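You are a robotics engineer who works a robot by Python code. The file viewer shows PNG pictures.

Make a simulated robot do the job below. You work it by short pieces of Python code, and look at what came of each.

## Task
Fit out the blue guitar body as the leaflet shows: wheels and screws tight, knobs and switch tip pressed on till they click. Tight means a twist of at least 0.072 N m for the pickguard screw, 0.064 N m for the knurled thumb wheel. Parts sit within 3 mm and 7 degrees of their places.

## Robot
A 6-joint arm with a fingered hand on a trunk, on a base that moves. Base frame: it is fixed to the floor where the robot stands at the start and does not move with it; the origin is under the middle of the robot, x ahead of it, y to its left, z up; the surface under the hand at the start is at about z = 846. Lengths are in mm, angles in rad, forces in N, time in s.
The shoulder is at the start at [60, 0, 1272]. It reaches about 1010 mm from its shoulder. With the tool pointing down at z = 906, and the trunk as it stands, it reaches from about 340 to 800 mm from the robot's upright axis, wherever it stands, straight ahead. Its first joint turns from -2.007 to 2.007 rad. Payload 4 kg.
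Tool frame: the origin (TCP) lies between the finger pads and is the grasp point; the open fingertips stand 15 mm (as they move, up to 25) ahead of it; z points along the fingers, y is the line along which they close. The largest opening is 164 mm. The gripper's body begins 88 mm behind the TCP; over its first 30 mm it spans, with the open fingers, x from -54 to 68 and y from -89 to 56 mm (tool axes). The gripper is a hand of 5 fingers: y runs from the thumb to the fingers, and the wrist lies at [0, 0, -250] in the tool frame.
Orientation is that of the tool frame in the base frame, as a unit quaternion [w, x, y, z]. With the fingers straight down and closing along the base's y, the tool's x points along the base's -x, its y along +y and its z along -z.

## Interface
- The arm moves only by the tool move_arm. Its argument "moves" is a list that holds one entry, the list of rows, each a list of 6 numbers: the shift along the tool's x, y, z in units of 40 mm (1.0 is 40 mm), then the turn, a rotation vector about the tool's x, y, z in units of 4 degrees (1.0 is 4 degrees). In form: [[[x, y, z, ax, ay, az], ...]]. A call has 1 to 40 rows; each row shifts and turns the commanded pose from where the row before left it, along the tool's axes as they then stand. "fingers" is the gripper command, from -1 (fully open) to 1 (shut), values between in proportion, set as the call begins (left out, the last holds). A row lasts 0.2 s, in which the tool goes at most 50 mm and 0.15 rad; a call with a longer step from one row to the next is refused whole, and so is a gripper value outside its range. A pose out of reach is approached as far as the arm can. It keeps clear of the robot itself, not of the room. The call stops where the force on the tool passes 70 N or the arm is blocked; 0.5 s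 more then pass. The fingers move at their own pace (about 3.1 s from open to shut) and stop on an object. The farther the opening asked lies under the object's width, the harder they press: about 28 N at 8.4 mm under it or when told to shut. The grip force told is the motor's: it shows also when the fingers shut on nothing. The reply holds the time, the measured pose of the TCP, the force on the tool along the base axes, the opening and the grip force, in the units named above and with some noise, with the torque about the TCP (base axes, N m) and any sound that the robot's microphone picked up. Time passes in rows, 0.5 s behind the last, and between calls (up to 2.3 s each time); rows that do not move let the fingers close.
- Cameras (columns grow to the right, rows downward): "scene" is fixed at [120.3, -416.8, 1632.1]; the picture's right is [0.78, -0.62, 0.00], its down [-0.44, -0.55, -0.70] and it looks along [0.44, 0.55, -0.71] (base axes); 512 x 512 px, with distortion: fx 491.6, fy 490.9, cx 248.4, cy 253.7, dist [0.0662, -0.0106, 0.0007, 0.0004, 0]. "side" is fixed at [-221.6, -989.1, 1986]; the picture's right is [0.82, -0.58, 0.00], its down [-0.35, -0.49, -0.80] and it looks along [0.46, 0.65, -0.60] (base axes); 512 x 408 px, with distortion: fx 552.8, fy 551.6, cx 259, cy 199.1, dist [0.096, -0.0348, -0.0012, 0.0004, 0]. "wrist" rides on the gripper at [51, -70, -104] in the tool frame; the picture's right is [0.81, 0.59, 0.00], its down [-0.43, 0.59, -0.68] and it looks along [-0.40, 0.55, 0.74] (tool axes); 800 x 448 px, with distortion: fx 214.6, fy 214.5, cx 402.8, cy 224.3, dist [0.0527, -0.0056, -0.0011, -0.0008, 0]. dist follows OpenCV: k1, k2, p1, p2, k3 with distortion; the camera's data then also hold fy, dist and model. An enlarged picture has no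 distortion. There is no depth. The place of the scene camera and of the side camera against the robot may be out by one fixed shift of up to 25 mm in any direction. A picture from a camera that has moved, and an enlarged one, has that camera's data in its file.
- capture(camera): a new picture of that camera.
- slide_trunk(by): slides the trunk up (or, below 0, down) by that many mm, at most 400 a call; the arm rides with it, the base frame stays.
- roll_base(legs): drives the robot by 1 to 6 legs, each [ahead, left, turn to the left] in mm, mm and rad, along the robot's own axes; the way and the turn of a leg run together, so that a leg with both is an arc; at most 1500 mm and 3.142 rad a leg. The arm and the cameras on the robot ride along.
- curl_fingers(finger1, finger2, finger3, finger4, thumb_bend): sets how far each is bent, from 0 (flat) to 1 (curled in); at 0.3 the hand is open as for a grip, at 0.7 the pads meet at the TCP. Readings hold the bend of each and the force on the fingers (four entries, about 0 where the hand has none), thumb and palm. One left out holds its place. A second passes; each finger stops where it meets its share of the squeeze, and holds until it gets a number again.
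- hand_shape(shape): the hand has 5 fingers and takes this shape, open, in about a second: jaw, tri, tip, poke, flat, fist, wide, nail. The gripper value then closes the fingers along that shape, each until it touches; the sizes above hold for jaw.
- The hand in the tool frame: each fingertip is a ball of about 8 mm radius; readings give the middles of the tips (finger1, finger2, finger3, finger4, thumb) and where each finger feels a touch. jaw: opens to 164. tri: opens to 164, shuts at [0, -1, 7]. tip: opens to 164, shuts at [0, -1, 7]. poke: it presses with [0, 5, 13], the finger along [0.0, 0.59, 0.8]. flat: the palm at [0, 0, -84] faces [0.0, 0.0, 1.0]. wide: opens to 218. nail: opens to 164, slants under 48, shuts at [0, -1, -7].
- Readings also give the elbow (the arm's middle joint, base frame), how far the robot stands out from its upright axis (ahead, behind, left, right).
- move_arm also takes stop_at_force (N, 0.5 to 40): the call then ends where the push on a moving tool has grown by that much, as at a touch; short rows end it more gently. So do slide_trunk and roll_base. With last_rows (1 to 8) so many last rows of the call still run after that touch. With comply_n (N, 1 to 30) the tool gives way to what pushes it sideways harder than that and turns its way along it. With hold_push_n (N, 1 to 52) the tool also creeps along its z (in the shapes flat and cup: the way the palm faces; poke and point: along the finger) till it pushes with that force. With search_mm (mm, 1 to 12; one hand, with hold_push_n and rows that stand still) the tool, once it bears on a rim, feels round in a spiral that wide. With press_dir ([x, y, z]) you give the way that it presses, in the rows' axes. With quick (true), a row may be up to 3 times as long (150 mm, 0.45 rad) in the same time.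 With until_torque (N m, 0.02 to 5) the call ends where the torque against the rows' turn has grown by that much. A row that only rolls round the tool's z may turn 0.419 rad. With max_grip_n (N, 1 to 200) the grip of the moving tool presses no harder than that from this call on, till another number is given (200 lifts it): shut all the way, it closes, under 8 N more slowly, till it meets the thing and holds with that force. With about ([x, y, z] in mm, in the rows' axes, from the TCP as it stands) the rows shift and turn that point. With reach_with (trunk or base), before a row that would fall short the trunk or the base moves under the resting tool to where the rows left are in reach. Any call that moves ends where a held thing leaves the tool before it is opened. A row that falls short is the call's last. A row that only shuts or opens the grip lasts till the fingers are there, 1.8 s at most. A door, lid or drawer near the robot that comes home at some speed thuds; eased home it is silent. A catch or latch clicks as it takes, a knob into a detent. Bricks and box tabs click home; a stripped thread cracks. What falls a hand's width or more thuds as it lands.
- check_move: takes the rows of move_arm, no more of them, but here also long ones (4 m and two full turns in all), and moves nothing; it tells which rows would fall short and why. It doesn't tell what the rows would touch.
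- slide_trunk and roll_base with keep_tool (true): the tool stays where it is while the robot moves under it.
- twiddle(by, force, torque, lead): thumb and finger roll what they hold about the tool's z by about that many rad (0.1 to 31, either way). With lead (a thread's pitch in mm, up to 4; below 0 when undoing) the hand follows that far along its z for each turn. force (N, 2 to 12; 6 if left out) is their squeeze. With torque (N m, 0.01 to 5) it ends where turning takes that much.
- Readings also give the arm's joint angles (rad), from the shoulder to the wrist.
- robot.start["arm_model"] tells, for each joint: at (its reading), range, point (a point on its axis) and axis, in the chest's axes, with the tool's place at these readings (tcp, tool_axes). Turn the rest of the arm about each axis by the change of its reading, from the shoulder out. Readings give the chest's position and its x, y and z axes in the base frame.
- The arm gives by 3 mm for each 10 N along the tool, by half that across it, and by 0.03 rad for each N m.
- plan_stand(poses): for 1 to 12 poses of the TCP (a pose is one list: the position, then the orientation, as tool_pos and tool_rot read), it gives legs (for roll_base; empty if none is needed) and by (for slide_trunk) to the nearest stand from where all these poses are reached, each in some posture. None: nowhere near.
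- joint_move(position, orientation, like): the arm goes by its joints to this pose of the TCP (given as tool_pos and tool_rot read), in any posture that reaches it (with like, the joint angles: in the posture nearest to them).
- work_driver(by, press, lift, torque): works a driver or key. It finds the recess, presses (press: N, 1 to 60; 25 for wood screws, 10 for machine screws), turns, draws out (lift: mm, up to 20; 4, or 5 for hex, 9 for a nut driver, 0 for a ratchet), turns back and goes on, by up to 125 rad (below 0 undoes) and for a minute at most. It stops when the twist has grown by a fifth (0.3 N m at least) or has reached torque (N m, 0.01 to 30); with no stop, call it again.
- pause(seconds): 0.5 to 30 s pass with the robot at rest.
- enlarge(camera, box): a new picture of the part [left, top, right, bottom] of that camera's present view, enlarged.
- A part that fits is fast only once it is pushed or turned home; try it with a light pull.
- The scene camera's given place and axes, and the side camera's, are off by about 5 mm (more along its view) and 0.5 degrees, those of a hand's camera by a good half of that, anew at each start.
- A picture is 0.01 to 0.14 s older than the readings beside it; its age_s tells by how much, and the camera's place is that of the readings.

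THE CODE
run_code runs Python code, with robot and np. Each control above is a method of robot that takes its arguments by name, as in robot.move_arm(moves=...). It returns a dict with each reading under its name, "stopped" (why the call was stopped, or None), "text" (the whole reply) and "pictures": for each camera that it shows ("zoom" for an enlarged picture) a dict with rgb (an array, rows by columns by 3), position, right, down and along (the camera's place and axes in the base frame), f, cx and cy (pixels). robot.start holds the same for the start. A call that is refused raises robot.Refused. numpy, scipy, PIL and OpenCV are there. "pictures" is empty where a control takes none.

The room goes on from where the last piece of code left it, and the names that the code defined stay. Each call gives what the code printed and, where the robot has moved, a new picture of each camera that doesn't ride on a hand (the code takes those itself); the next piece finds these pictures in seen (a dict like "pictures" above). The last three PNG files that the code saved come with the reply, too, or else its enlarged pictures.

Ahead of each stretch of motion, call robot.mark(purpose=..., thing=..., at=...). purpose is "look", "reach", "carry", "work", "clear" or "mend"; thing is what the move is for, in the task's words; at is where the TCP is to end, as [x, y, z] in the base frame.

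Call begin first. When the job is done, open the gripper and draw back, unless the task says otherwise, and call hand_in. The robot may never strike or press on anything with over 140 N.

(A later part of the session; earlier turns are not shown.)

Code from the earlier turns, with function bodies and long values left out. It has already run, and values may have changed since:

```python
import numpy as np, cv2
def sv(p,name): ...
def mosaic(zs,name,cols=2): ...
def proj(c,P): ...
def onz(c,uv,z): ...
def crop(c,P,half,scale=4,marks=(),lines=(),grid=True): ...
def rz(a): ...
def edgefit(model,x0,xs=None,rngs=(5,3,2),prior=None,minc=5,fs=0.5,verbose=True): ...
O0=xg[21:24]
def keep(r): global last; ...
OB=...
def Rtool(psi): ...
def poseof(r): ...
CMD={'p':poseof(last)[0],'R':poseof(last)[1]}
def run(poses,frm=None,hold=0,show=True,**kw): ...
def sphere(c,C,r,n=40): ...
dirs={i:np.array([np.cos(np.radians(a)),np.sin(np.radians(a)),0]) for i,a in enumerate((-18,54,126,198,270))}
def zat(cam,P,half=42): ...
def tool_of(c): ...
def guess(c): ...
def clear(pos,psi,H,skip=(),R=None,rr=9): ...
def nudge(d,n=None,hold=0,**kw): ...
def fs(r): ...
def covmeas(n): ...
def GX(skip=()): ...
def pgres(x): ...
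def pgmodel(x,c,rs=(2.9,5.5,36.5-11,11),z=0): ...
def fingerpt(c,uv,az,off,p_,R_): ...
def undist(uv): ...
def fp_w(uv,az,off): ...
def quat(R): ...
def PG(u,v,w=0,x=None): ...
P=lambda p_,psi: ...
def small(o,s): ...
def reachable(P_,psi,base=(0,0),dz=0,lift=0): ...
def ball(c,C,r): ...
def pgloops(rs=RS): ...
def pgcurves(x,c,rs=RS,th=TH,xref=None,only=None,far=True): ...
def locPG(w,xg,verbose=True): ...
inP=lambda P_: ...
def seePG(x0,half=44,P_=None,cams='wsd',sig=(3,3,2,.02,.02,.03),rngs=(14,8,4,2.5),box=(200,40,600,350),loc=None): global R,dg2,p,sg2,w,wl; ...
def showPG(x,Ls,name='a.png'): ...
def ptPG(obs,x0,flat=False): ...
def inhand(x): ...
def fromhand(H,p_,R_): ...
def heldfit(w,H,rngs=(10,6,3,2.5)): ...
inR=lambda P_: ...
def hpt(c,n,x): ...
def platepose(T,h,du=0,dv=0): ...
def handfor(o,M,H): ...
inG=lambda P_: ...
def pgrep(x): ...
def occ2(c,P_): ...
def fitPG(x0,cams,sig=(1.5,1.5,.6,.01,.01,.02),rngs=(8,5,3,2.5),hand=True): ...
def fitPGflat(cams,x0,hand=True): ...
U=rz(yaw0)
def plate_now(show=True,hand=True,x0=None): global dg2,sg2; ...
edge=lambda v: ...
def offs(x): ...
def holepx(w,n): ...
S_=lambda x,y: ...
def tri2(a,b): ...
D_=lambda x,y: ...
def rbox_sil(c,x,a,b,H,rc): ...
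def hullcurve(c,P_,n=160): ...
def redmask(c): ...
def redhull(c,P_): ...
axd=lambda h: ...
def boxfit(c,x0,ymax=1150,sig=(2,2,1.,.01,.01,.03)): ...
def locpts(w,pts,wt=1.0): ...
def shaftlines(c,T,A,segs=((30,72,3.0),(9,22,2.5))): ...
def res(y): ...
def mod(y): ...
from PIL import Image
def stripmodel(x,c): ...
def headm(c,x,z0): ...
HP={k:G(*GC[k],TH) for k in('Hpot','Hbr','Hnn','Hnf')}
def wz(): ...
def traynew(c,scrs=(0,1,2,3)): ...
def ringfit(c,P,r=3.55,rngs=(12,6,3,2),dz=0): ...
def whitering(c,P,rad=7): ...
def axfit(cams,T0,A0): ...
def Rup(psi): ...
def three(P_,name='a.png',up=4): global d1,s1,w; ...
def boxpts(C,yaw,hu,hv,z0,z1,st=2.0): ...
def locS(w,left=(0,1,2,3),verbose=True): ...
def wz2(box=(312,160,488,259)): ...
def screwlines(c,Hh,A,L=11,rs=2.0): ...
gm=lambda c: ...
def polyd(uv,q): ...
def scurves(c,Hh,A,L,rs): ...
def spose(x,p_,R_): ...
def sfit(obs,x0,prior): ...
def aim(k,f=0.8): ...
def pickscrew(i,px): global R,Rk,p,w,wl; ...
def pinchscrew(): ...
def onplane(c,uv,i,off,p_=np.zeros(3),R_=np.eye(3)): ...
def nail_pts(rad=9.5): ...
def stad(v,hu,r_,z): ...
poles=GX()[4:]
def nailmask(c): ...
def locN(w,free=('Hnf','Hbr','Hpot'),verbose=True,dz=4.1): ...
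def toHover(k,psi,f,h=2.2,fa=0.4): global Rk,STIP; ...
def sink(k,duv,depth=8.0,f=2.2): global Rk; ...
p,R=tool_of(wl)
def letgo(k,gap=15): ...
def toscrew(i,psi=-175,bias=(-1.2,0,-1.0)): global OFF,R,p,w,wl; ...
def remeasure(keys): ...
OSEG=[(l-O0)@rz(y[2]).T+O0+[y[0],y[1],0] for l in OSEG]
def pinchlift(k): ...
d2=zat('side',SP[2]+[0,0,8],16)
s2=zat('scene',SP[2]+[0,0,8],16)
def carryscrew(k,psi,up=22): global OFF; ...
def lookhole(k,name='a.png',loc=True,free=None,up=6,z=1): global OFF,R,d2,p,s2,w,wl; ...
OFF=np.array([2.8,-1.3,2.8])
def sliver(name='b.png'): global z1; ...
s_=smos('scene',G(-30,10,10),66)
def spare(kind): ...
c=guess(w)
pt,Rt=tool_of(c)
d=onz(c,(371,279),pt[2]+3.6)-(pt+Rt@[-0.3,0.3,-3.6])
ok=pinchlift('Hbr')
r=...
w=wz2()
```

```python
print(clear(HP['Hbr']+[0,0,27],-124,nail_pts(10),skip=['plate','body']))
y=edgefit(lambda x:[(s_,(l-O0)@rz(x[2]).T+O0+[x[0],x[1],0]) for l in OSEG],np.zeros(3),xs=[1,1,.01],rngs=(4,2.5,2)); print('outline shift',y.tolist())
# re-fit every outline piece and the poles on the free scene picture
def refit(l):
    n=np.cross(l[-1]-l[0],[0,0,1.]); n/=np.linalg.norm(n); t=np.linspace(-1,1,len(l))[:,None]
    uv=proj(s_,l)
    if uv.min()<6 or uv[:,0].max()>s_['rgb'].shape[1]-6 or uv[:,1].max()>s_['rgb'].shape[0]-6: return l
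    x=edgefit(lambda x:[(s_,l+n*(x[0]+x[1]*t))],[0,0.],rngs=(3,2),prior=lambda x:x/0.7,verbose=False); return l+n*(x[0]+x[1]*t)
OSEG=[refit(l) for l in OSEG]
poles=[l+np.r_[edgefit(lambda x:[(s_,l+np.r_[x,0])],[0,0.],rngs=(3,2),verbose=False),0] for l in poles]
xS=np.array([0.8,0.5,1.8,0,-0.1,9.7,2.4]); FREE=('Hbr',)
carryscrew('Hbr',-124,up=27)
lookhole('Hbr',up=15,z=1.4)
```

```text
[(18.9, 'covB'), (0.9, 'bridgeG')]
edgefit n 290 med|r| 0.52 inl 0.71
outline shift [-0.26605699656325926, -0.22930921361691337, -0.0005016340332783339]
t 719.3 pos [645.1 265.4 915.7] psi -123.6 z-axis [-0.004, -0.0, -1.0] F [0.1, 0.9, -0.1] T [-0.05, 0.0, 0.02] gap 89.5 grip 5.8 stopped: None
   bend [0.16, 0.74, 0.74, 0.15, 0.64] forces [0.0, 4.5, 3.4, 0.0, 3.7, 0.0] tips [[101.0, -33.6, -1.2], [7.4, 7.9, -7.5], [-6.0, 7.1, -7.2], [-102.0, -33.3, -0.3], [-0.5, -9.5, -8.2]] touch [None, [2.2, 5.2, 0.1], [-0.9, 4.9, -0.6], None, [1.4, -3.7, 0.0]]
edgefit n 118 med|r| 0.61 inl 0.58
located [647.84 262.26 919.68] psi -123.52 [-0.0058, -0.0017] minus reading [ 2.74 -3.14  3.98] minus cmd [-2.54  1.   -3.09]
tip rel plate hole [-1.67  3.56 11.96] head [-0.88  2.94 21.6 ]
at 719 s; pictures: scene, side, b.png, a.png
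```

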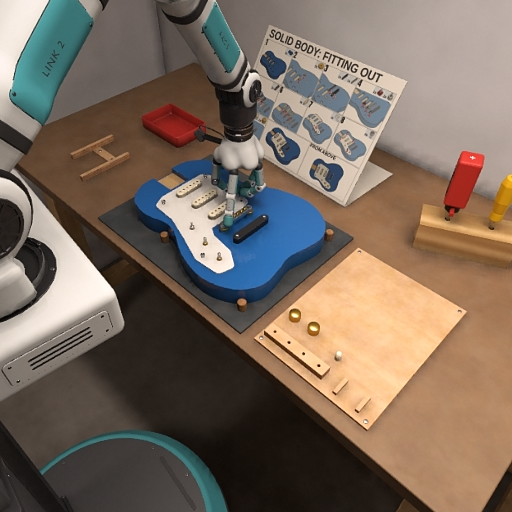

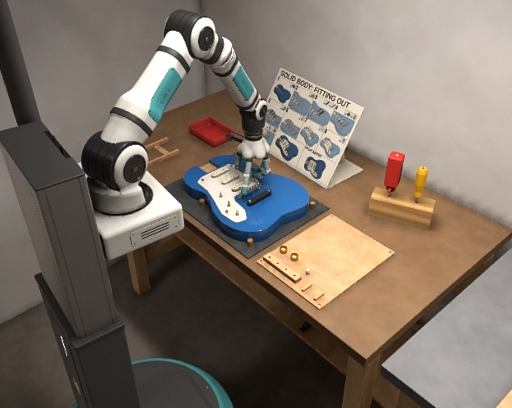

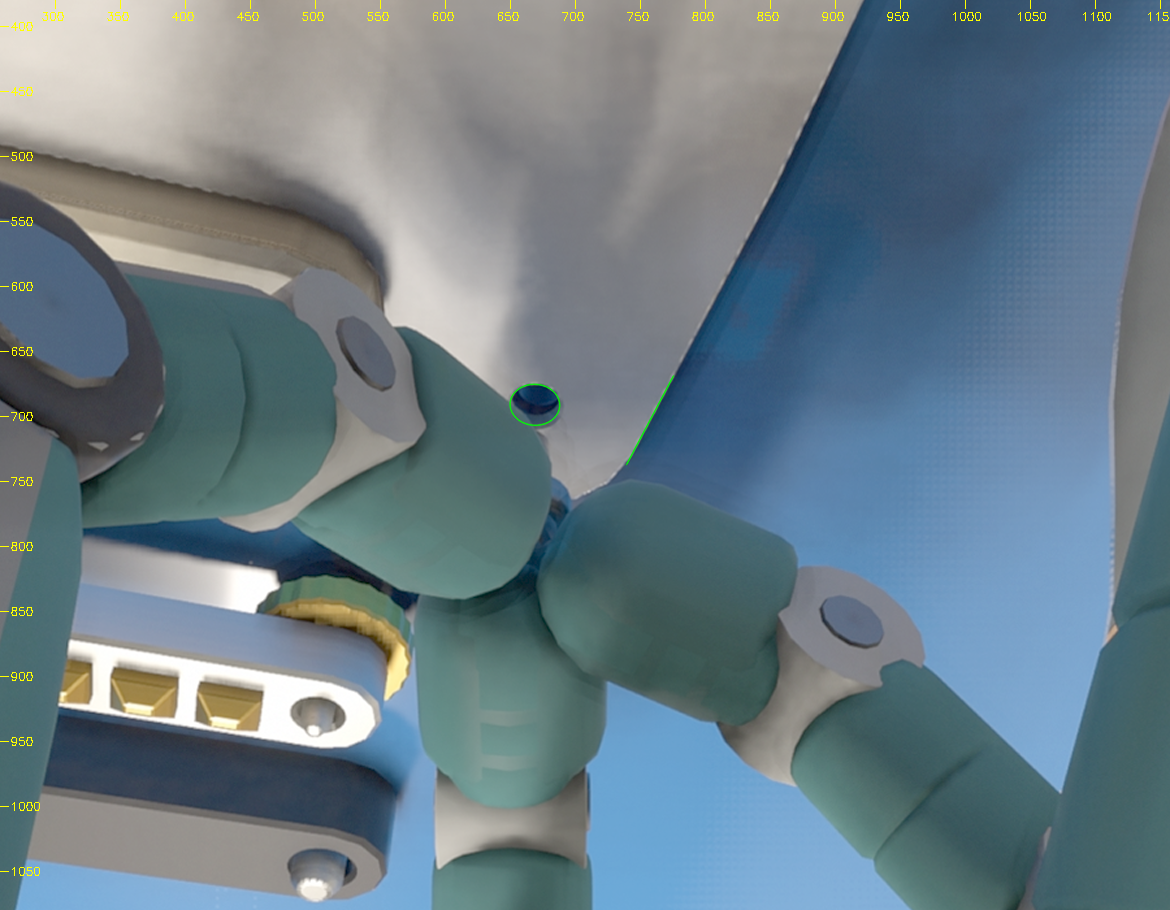

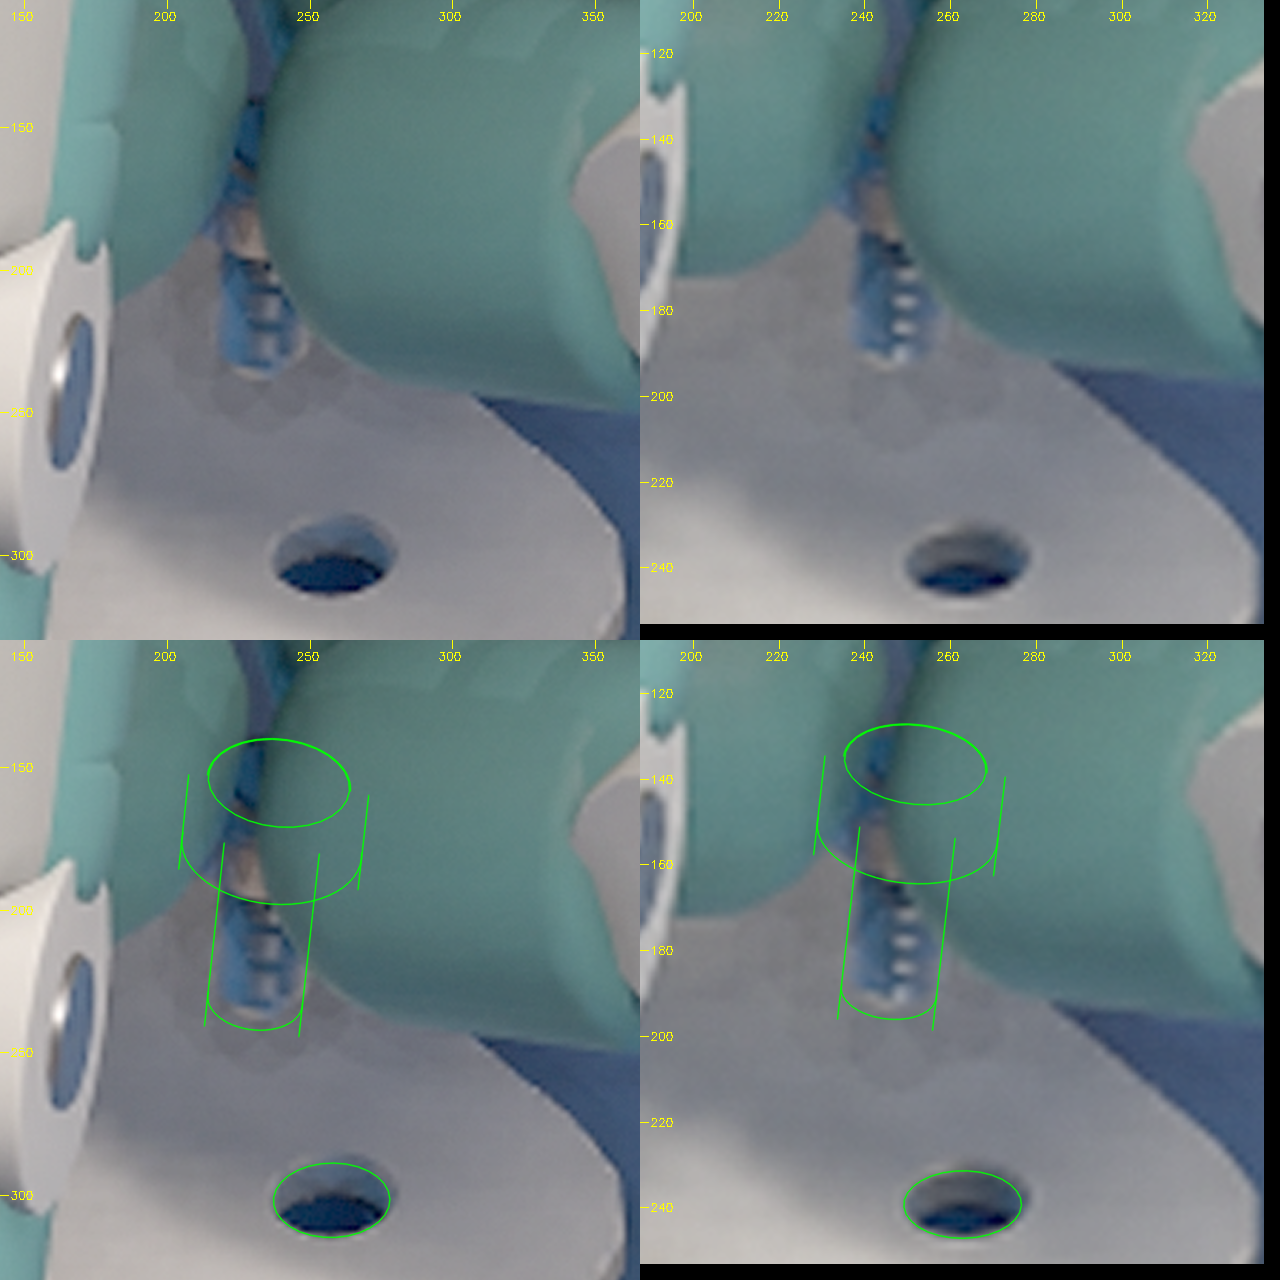

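```python
o2=[('sl',(219,197)),('sl',(218,212)),('sl',(217,226)),('tb',(221,234)),('tb',(232,238.5)),('tb',(243,234)),('sr',(249,224)),('hb',(211,187)),('hb',(220,193)),('hb',(233,196)),('ht',(231,138))]
o2d=[('sl',(238,166)),('sl',(236.5,184)),('tb',(240,191)),('tb',(247,193.5)),('tb',(255,190)),('sr',(258.5,183)),('hb',(233,157)),('hb',(245,163)),('ht',(245,129))]
xS=sfit([(s2,p,R,o2,1),(d2,p,R,o2d,0.5)],xS,lambda x:[(x[0]-0.8)/0.5,(x[1]-0.6)/0.5,(x[2]-1.8)/0.6,x[3]/0.06,(x[5]-9.75)/0.15,(x[6]-2.4)/0.05])
Hh,A=spose(xS,p,R); print('tip',inG(Hh+A*xS[5])-inG(aim('Hbr',1)),A)
t4=p+R@np.array(last['fingertips'][3]); print('f4 tip',inG(t4),'f1',inG(p+R@np.array(last['fingertips'][0])))
a_=zat('scene',t4,22); b_=zat('side',t4,18)
mosaic([crop(c_,t4,h_,sc,lines=[sphere(c_,t4,8,30)]) for c_,h_,sc in((a_,200,1.7),(b_,170,2))],'a.png')
for ps in(-122,-121,-120,-119,-118,-117):
    print(ps,clear(HP['Hbr']+[0,0,6.5]-Rtool(ps)@np.r_[xS[:2],0],ps,[nail_pts(10)[0],nail_pts(13)[0]]+[spare(k) for k in('sag','mid','open')],skip=['plate','body']))
```

```text
fit [ 1.02  0.56  1.54  0.05 -0.07  9.69  2.36] sd [0.41 0.13 0.33 0.02 0.02 0.14 0.04] res [-0.3 -0.5 -0.6 -0.1 -0.8  1.6  0.4 -0.3 -0.2  0.5 -0.  -0.1 -0.1  0.2 -0.1  0.7 -0.1  0.1 -0.   1.5  0.4 -0.1 -0.4  0.9 -0.4 -0.9]
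tip [-0.92  3.91 12.21] [-0.03  0.08 -1.  ]
f4 tip [-37.32 -60.92  26.81] f1 [94.21 93.7  26.77]
-122 [(-0.0, 'covB'), (-0.8, 'covB'), (-3.5, 'wheelN'), (-0.5, 'wheelN'), (3.9, 'tailG')]
-121 [(-0.2, 'covB'), (-1.0, 'covB'), (-1.7, 'wheelN'), (1.0, 'wheelN'), (2.4, 'tailG')]
-120 [(-0.3, 'covB'), (-1.1, 'covB'), (0.1, 'wheelN'), (2.7, 'wheelN'), (1.1, 'tailG')]
-119 [(-0.4, 'covB'), (-1.3, 'covB'), (1.9, 'bridgeG'), (1.4, 'tailG'), (-0.1, 'tailG')]
-118 [(-0.5, 'covB'), (-1.5, 'covB'), (3.2, 'bridgeG'), (-0.1, 'tailG'), (-1.1, 'tailG')]
-117 [(-0.6, 'covB'), (-1.6, 'covB'), (2.7, 'tailG'), (-1.7, 'tailG'), (-1.8, 'tailG')]
at 719 s; pictures: a.png
```

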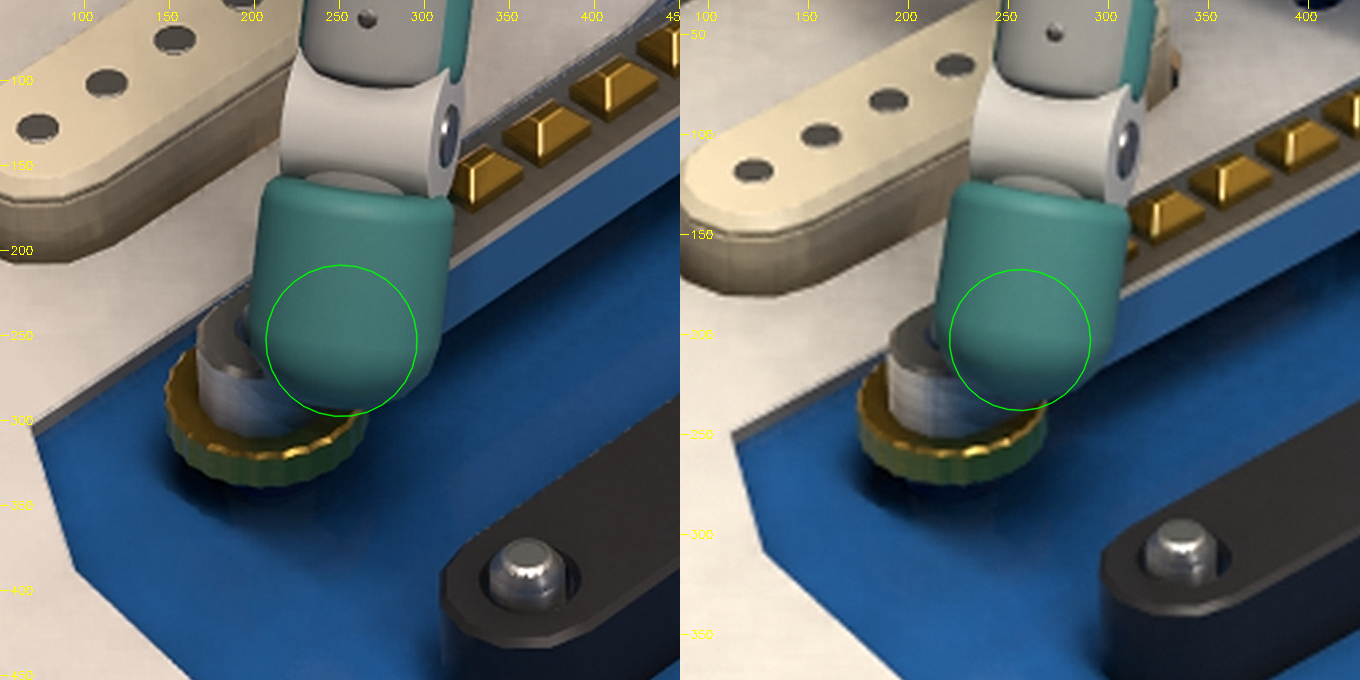

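```python
ps=toHover('Hbr',-120,0.0,h=2.8,fa=0.6)
r=run(ps,hold=2,stop_at_force=3); fs(r)
lookhole('Hbr')
t4=p+R@np.array(last['fingertips'][3]); print('f4 tip',inG(t4))
mosaic([zat('scene',t4,22),zat('side',t4,18)],'c.png')
```

```text
clear [(-0.5, 'covB'), (0.7, 'tailG')] spare low [np.float64(4.5620945507476565), np.float64(4.601154442282165)]
t 721.1 pos [645.8 261.3 907.6] psi -119.6 z-axis [-0.003, 0.001, -1.0] F [0.4, 0.1, 1.0] T [-0.03, 0.03, -0.04] gap 89.5 grip 5.4 stopped: None
   bend [0.16, 0.74, 0.74, 0.15, 0.64] forces [0.0, 4.5, 3.3, 0.0, 3.7, 0.2] tips [[101.0, -33.6, -1.2], [7.4, 7.9, -7.5], [-6.0, 7.1, -7.2], [-102.0, -33.3, -0.3], [-0.5, -9.5, -8.2]] touch [None, [1.5, 5.4, 0.3], [-1.6, 5.3, 0.0], None, [1.9, -3.5, 0.0]]
edgefit n 102 med|r| 0.98 inl 0.52
located [647.63 259.41 911.52] psi -119.47 [-0.0043, -0.0005] minus reading [ 1.83 -1.89  3.92] minus cmd [-3.24  1.31 -1.84]
tip rel plate hole [-1.54  1.17  4.05] head [-1.26  0.34 13.7 ]
f4 tip [-33.7  -70.05  18.43]
at 721 s; pictures: scene, side, b.png, a.png, c.png
```

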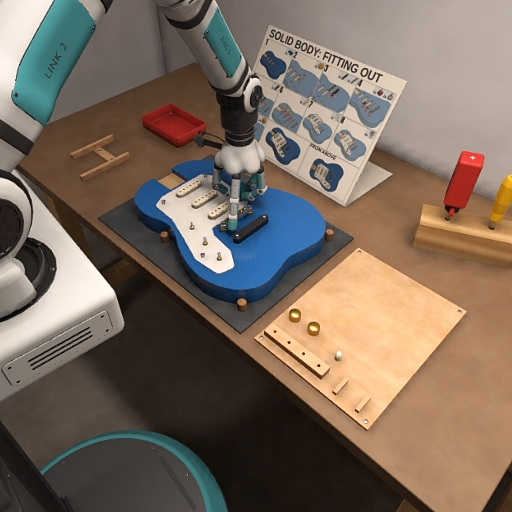

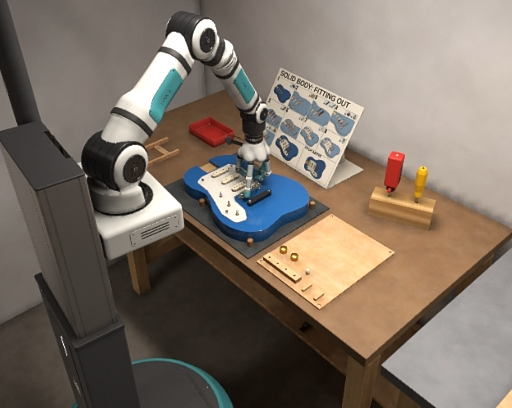

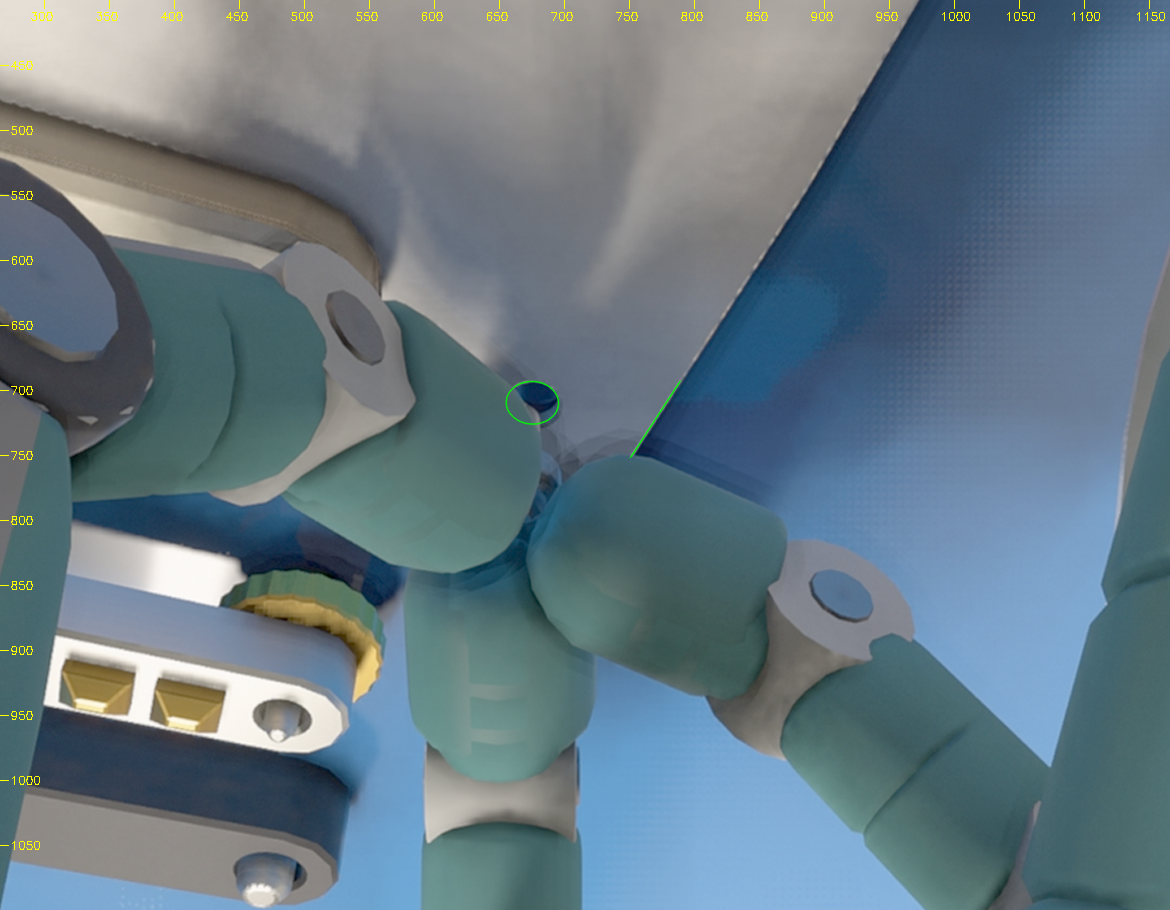

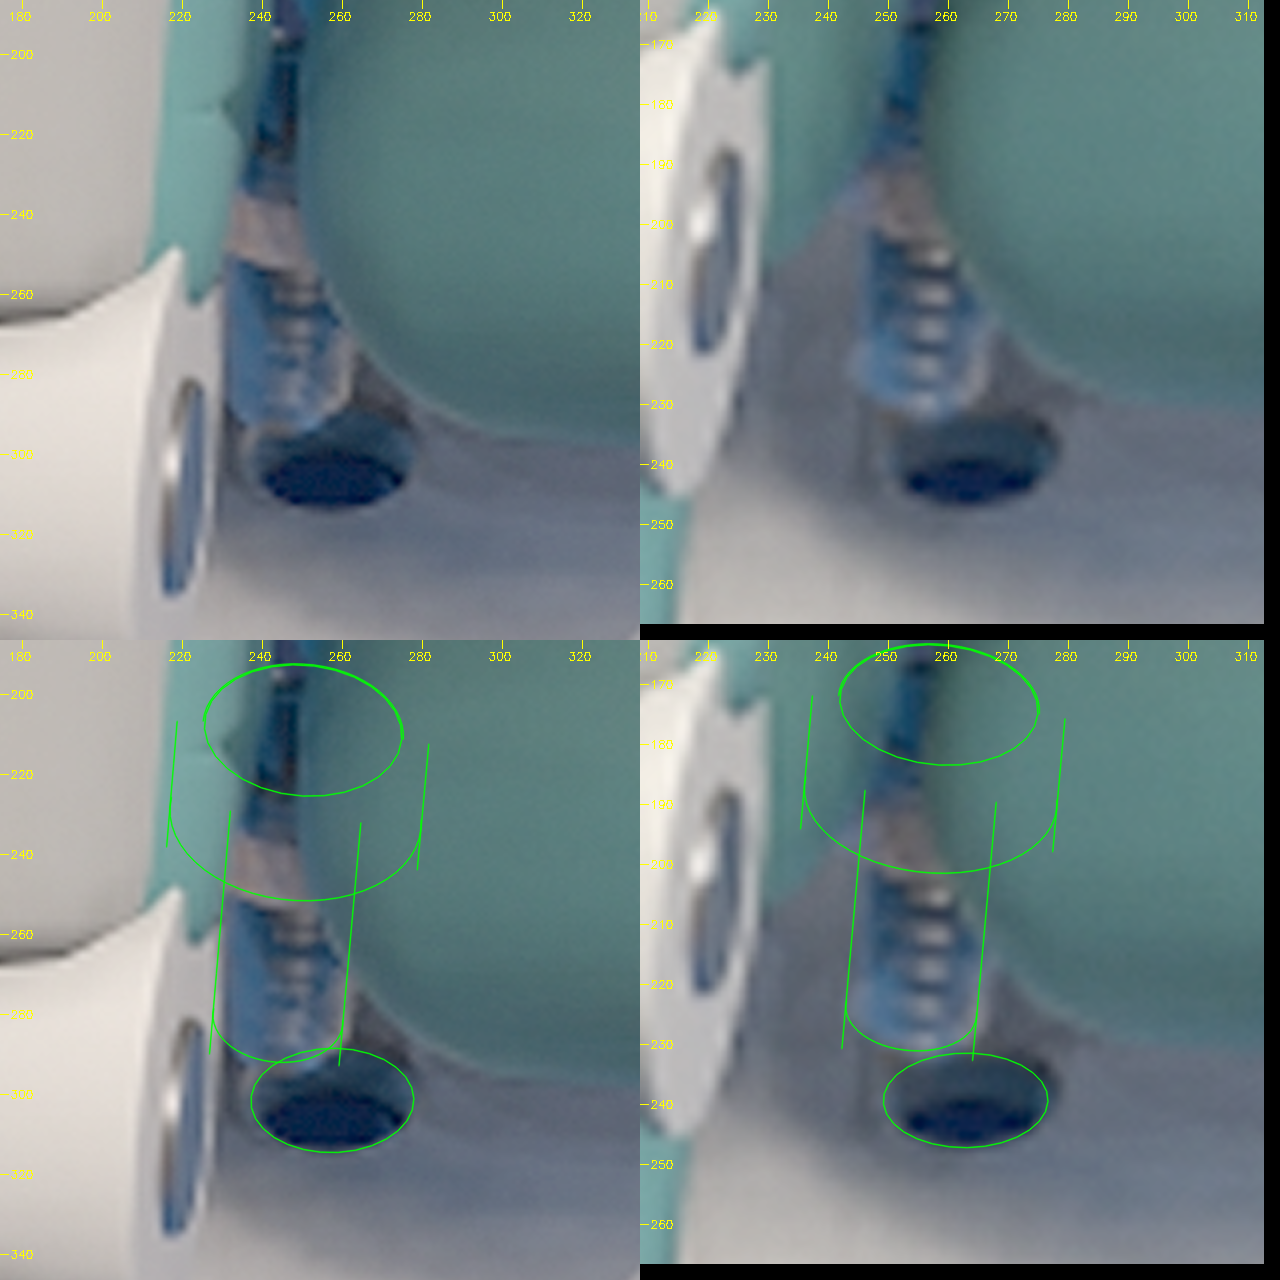

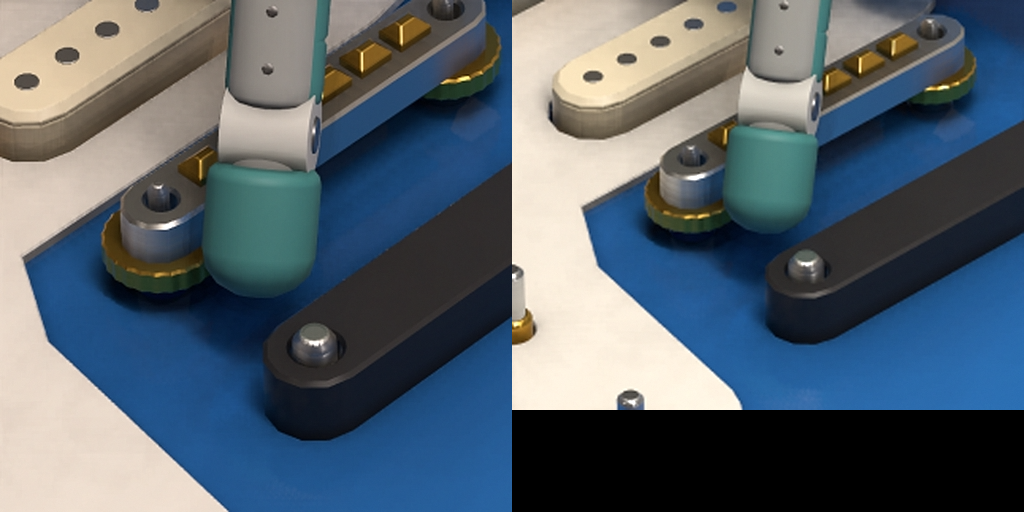

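```python
Rk=CMD['R']; q=CMD['p']+U@[1.3,-0.45,0]
r=run([(q-[0,0,d],Rk) for d in(0.5,1.4,2.3,3.0)],hold=1,stop_at_force=2.2); fs(r)
lookhole('Hbr')
```

```text
t 722.3 pos [646.7 260.6 904.4] psi -119.6 z-axis [-0.003, 0.001, -1.0] F [-0.5, -0.3, 0.0] T [0.02, -0.01, 0.02] gap 89.5 grip 5.1 stopped: None
   bend [0.16, 0.74, 0.74, 0.15, 0.64] forces [0.0, 4.5, 3.4, 0.1, 3.7, 0.1] tips [[101.0, -33.6, -1.2], [7.4, 7.9, -7.5], [-6.0, 7.1, -7.2], [-102.0, -33.3, -0.3], [-0.5, -9.5, -8.2]] touch [None, [1.6, 5.2, -0.8], [-1.4, 5.1, -0.7], None, [2.5, -3.8, -0.5]]
edgefit n 89 med|r| 0.80 inl 0.54
located [649.81 259.08 908.49] psi -119.55 [-0.0037, -0.0] minus reading [ 3.11 -1.52  4.09] minus cmd [-2.4   1.27 -1.87]
tip rel plate hole [0.59 0.58 1.03] head [ 0.87 -0.25 10.68]
at 722 s; pictures: scene, side, b.png, a.png
```

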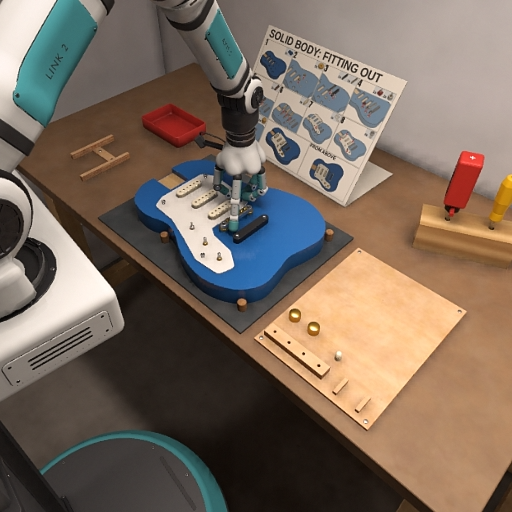

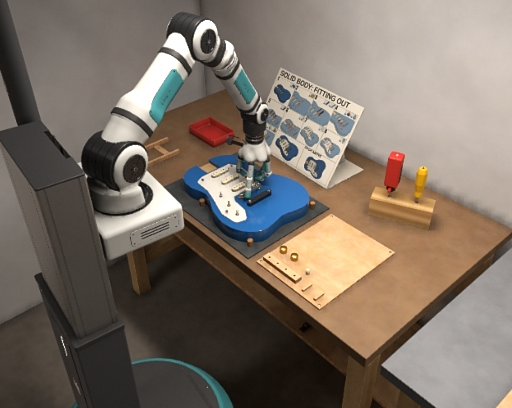

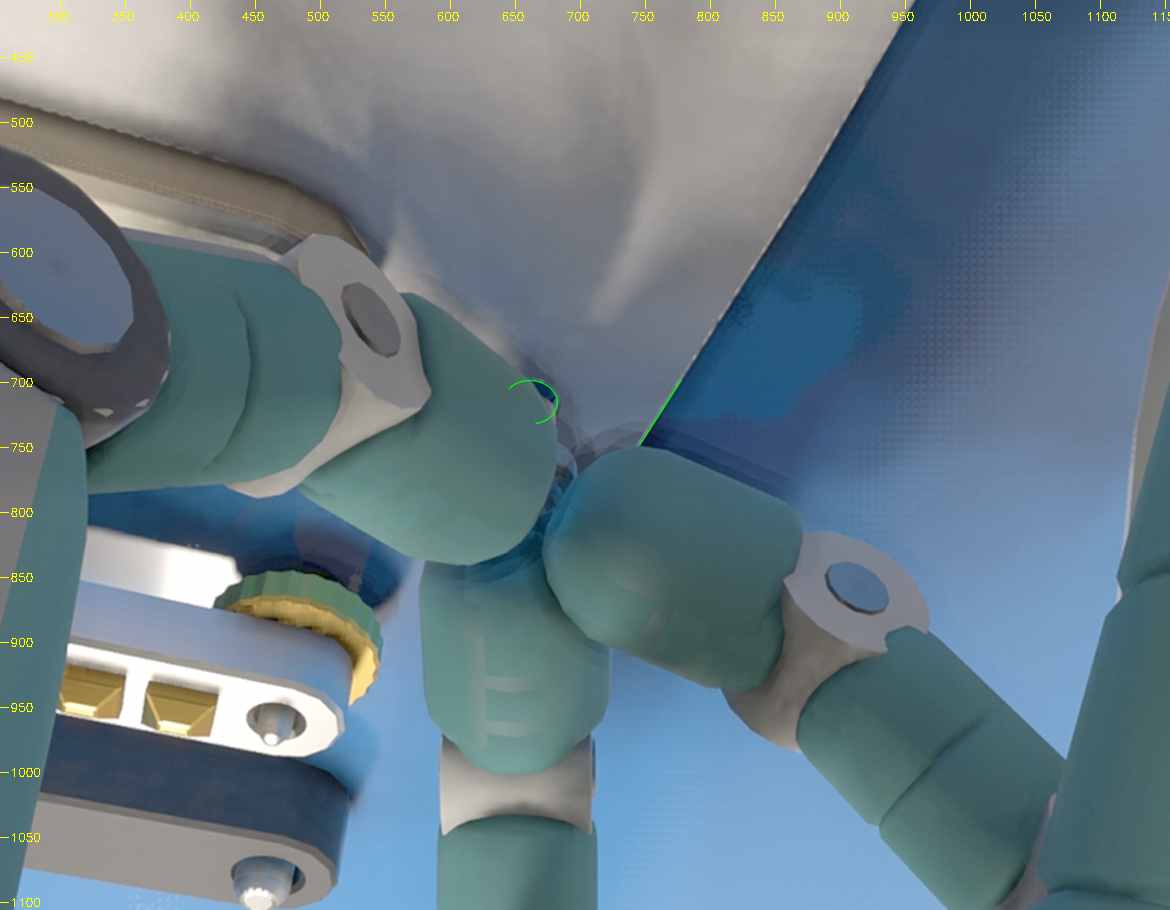

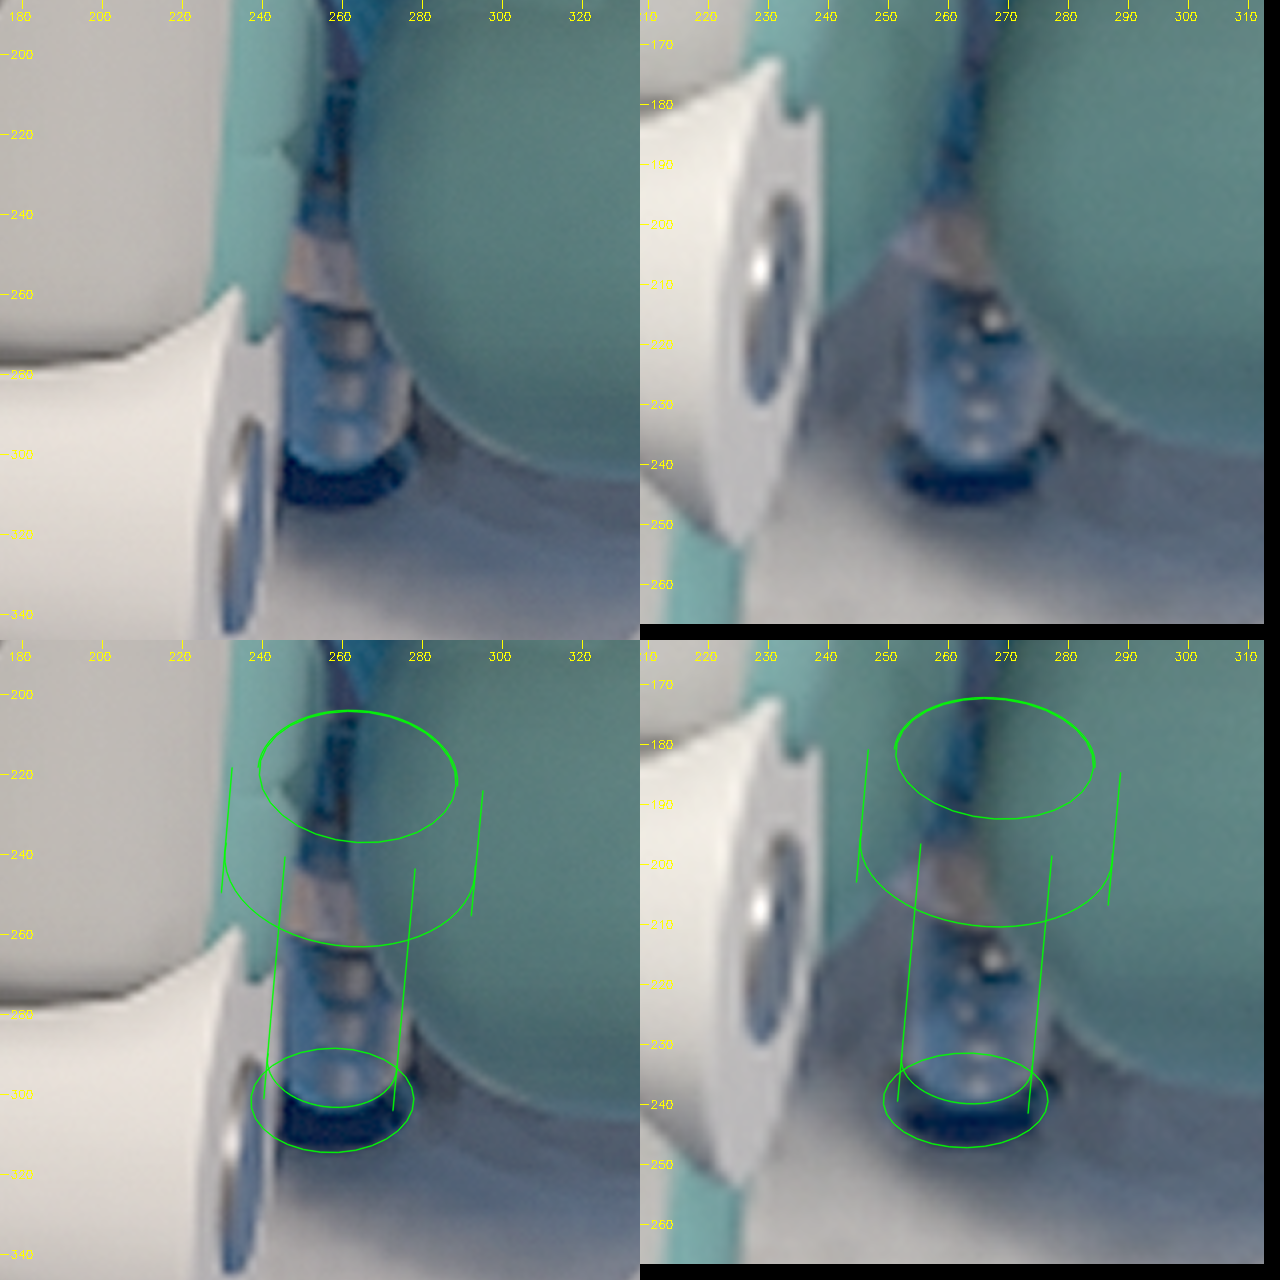

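```python
q=CMD['p'].copy(); z0=poseof(last)[0][2]; d1=U@[-0.85,0.05,0]; d2_=U@[-0.2,0.7,0]
ps=[(q+d1,Rk)]+[(q+d1+d2_*np.clip((s-1.5)/3,0,1)-[0,0,s],Rk) for s in np.arange(0.7,6.4,0.8)]
r=run(ps,hold=1,stop_at_force=2.3); fs(r); CMD['R']=Rk; print('went',z0-r['tool_pos'][2])
if r['stopped']: CMD['p']=CMD['p']+OFF
lookhole('Hbr',loc=False); sliver()
```

```text
t 724.3 pos [645.  261.4 901.8] psi -119.6 z-axis [-0.003, 0.001, -1.0] F [0.6, -0.4, 1.2] T [0.04, 0.04, -0.01] gap 92.7 grip 4.3 stopped: stopped in row 8: the force on the tool changed by as much as was asked; the commanded pose now lies on the row's line, as far along as the tool got
   bend [0.13, 0.74, 0.74, 0.15, 0.93] forces [0.0, 2.7, 2.0, 0.1, 2.7, 0.0] tips [[103.6, -34.1, -3.8], [7.4, 7.9, -7.5], [-6.0, 7.1, -7.2], [-102.0, -33.3, -0.3], [-0.4, -7.7, -8.2]] touch [None, [4.1, 4.7, -1.5], [-0.7, 3.8, -0.7], None, [2.0, -5.0, -0.5]]
went 2.6000000000000227
tip rel plate hole [-0.98  1.59 -1.57] head [-0.72  0.75  8.08]
at 724 s; pictures: scene, side, a.png, b.png
```

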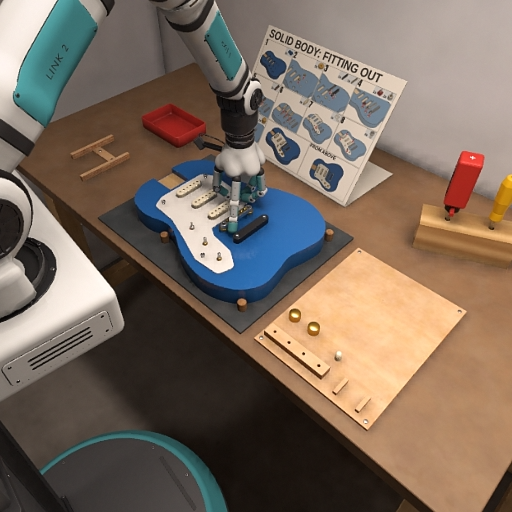

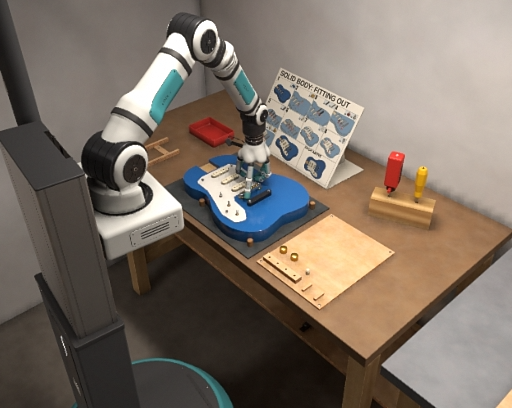

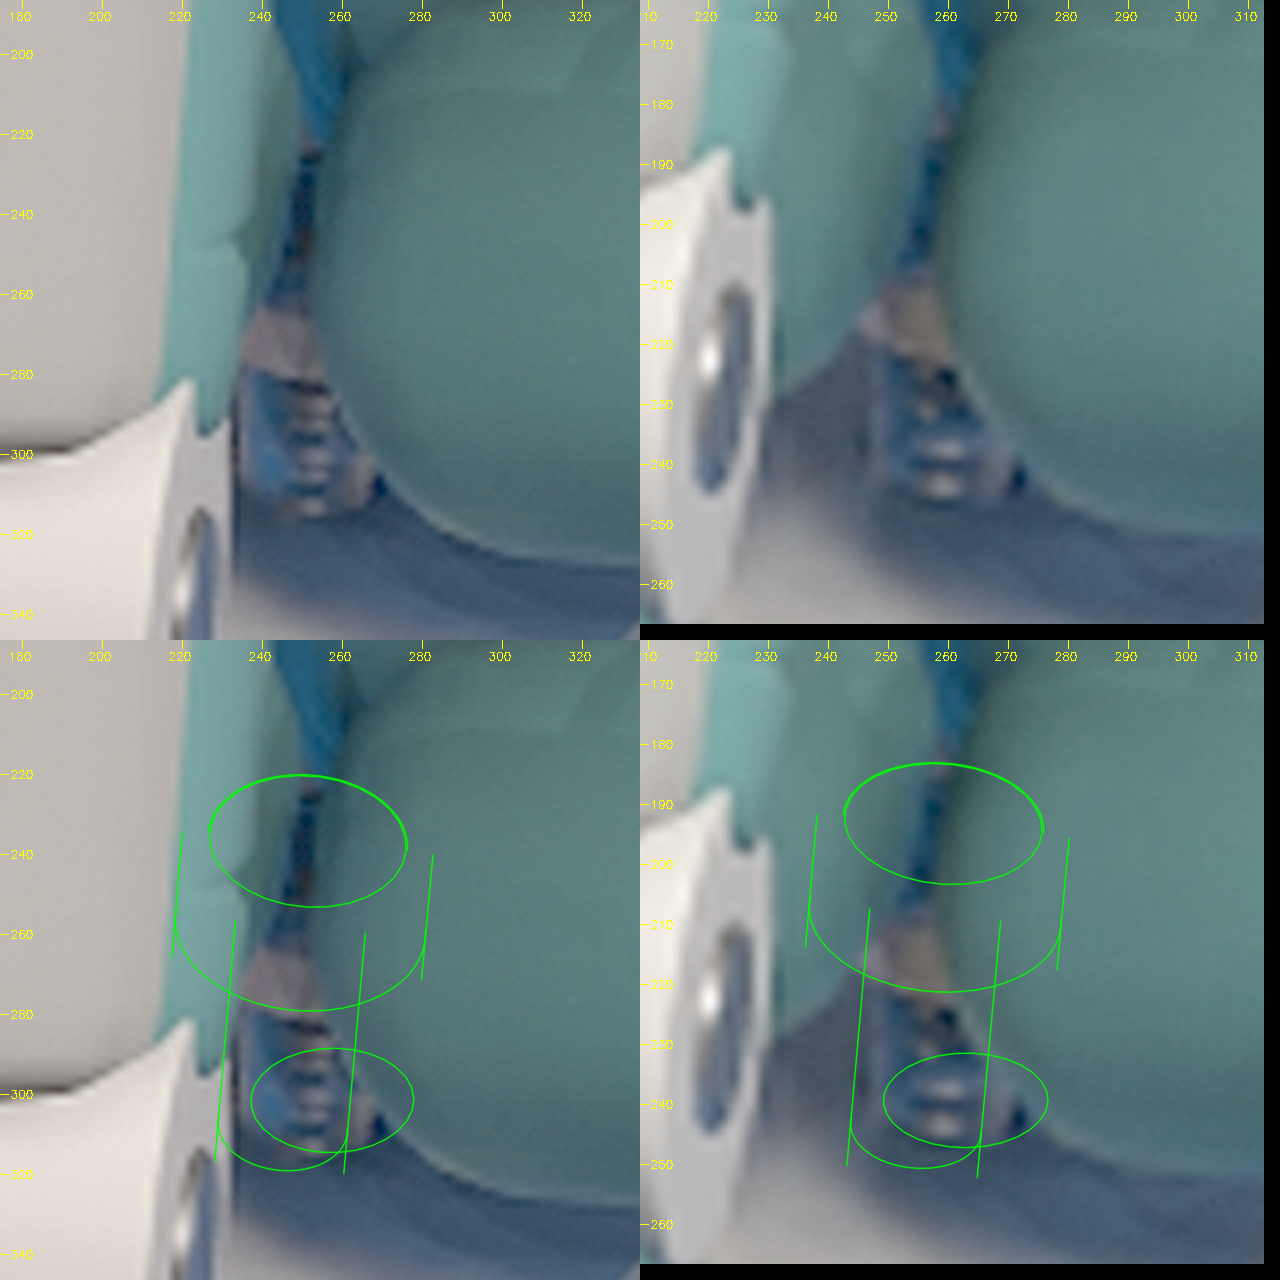

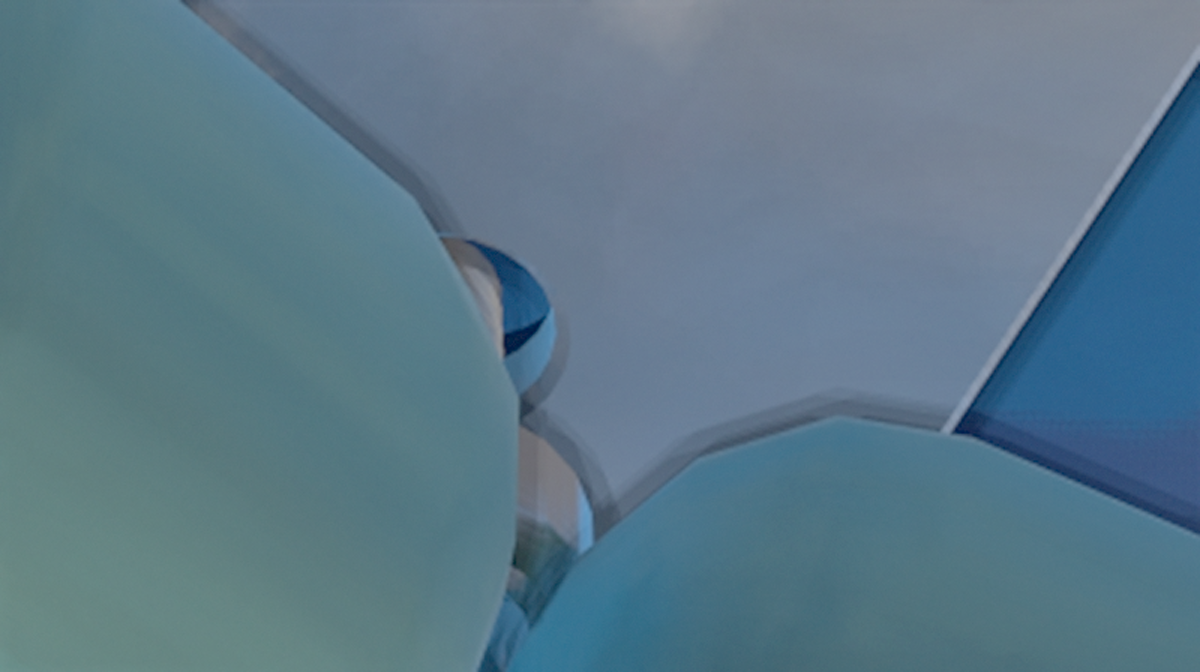

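```python
q=CMD['p'].copy(); z0=poseof(last)[0][2]; d=U@[0.8,0.2,0]
r=run([(q+[0,0,0.6],Rk),(q+d*0.5+[0,0,0.7],Rk),(q+d+[0,0,0.5],Rk)]+[(q+d-[0,0,s],Rk) for s in(0,0.7,1.4,2.1,2.8,3.5,4.0)],hold=1,stop_at_force=3.2); fs(r); CMD['R']=Rk; print('went',z0-r['tool_pos'][2])
if r['stopped']: CMD['p']=CMD['p']+OFF
lookhole('Hbr',loc=False); sliver()
```

```text
t 727.1 pos [645.7 262.  898.5] psi -119.6 z-axis [-0.003, 0.001, -1.0] F [1.4, 0.4, 1.1] T [-0.01, -0.01, 0.01] gap 96.4 grip 1.0 stopped: stopped in row 11: the held thing left the tool; the commanded pose is now the measured one
   bend [0.1, 0.74, 0.74, 0.15, 0.94] forces [0.0, 2.1, 0.0, 0.0, 0.0, 0.1] tips [[106.9, -33.2, -6.7], [7.4, 7.9, -7.5], [-6.0, 7.1, -7.2], [-102.0, -33.3, -0.3], [-0.4, -6.3, -10.5]] touch [None, [4.2, 3.3, -1.2], None, None, None]
went 3.2999999999999545
tip rel plate hole [-0.22  2.1  -4.87] head [0.04 1.26 4.78]
at 727 s; pictures: scene, side, a.png, b.png
```

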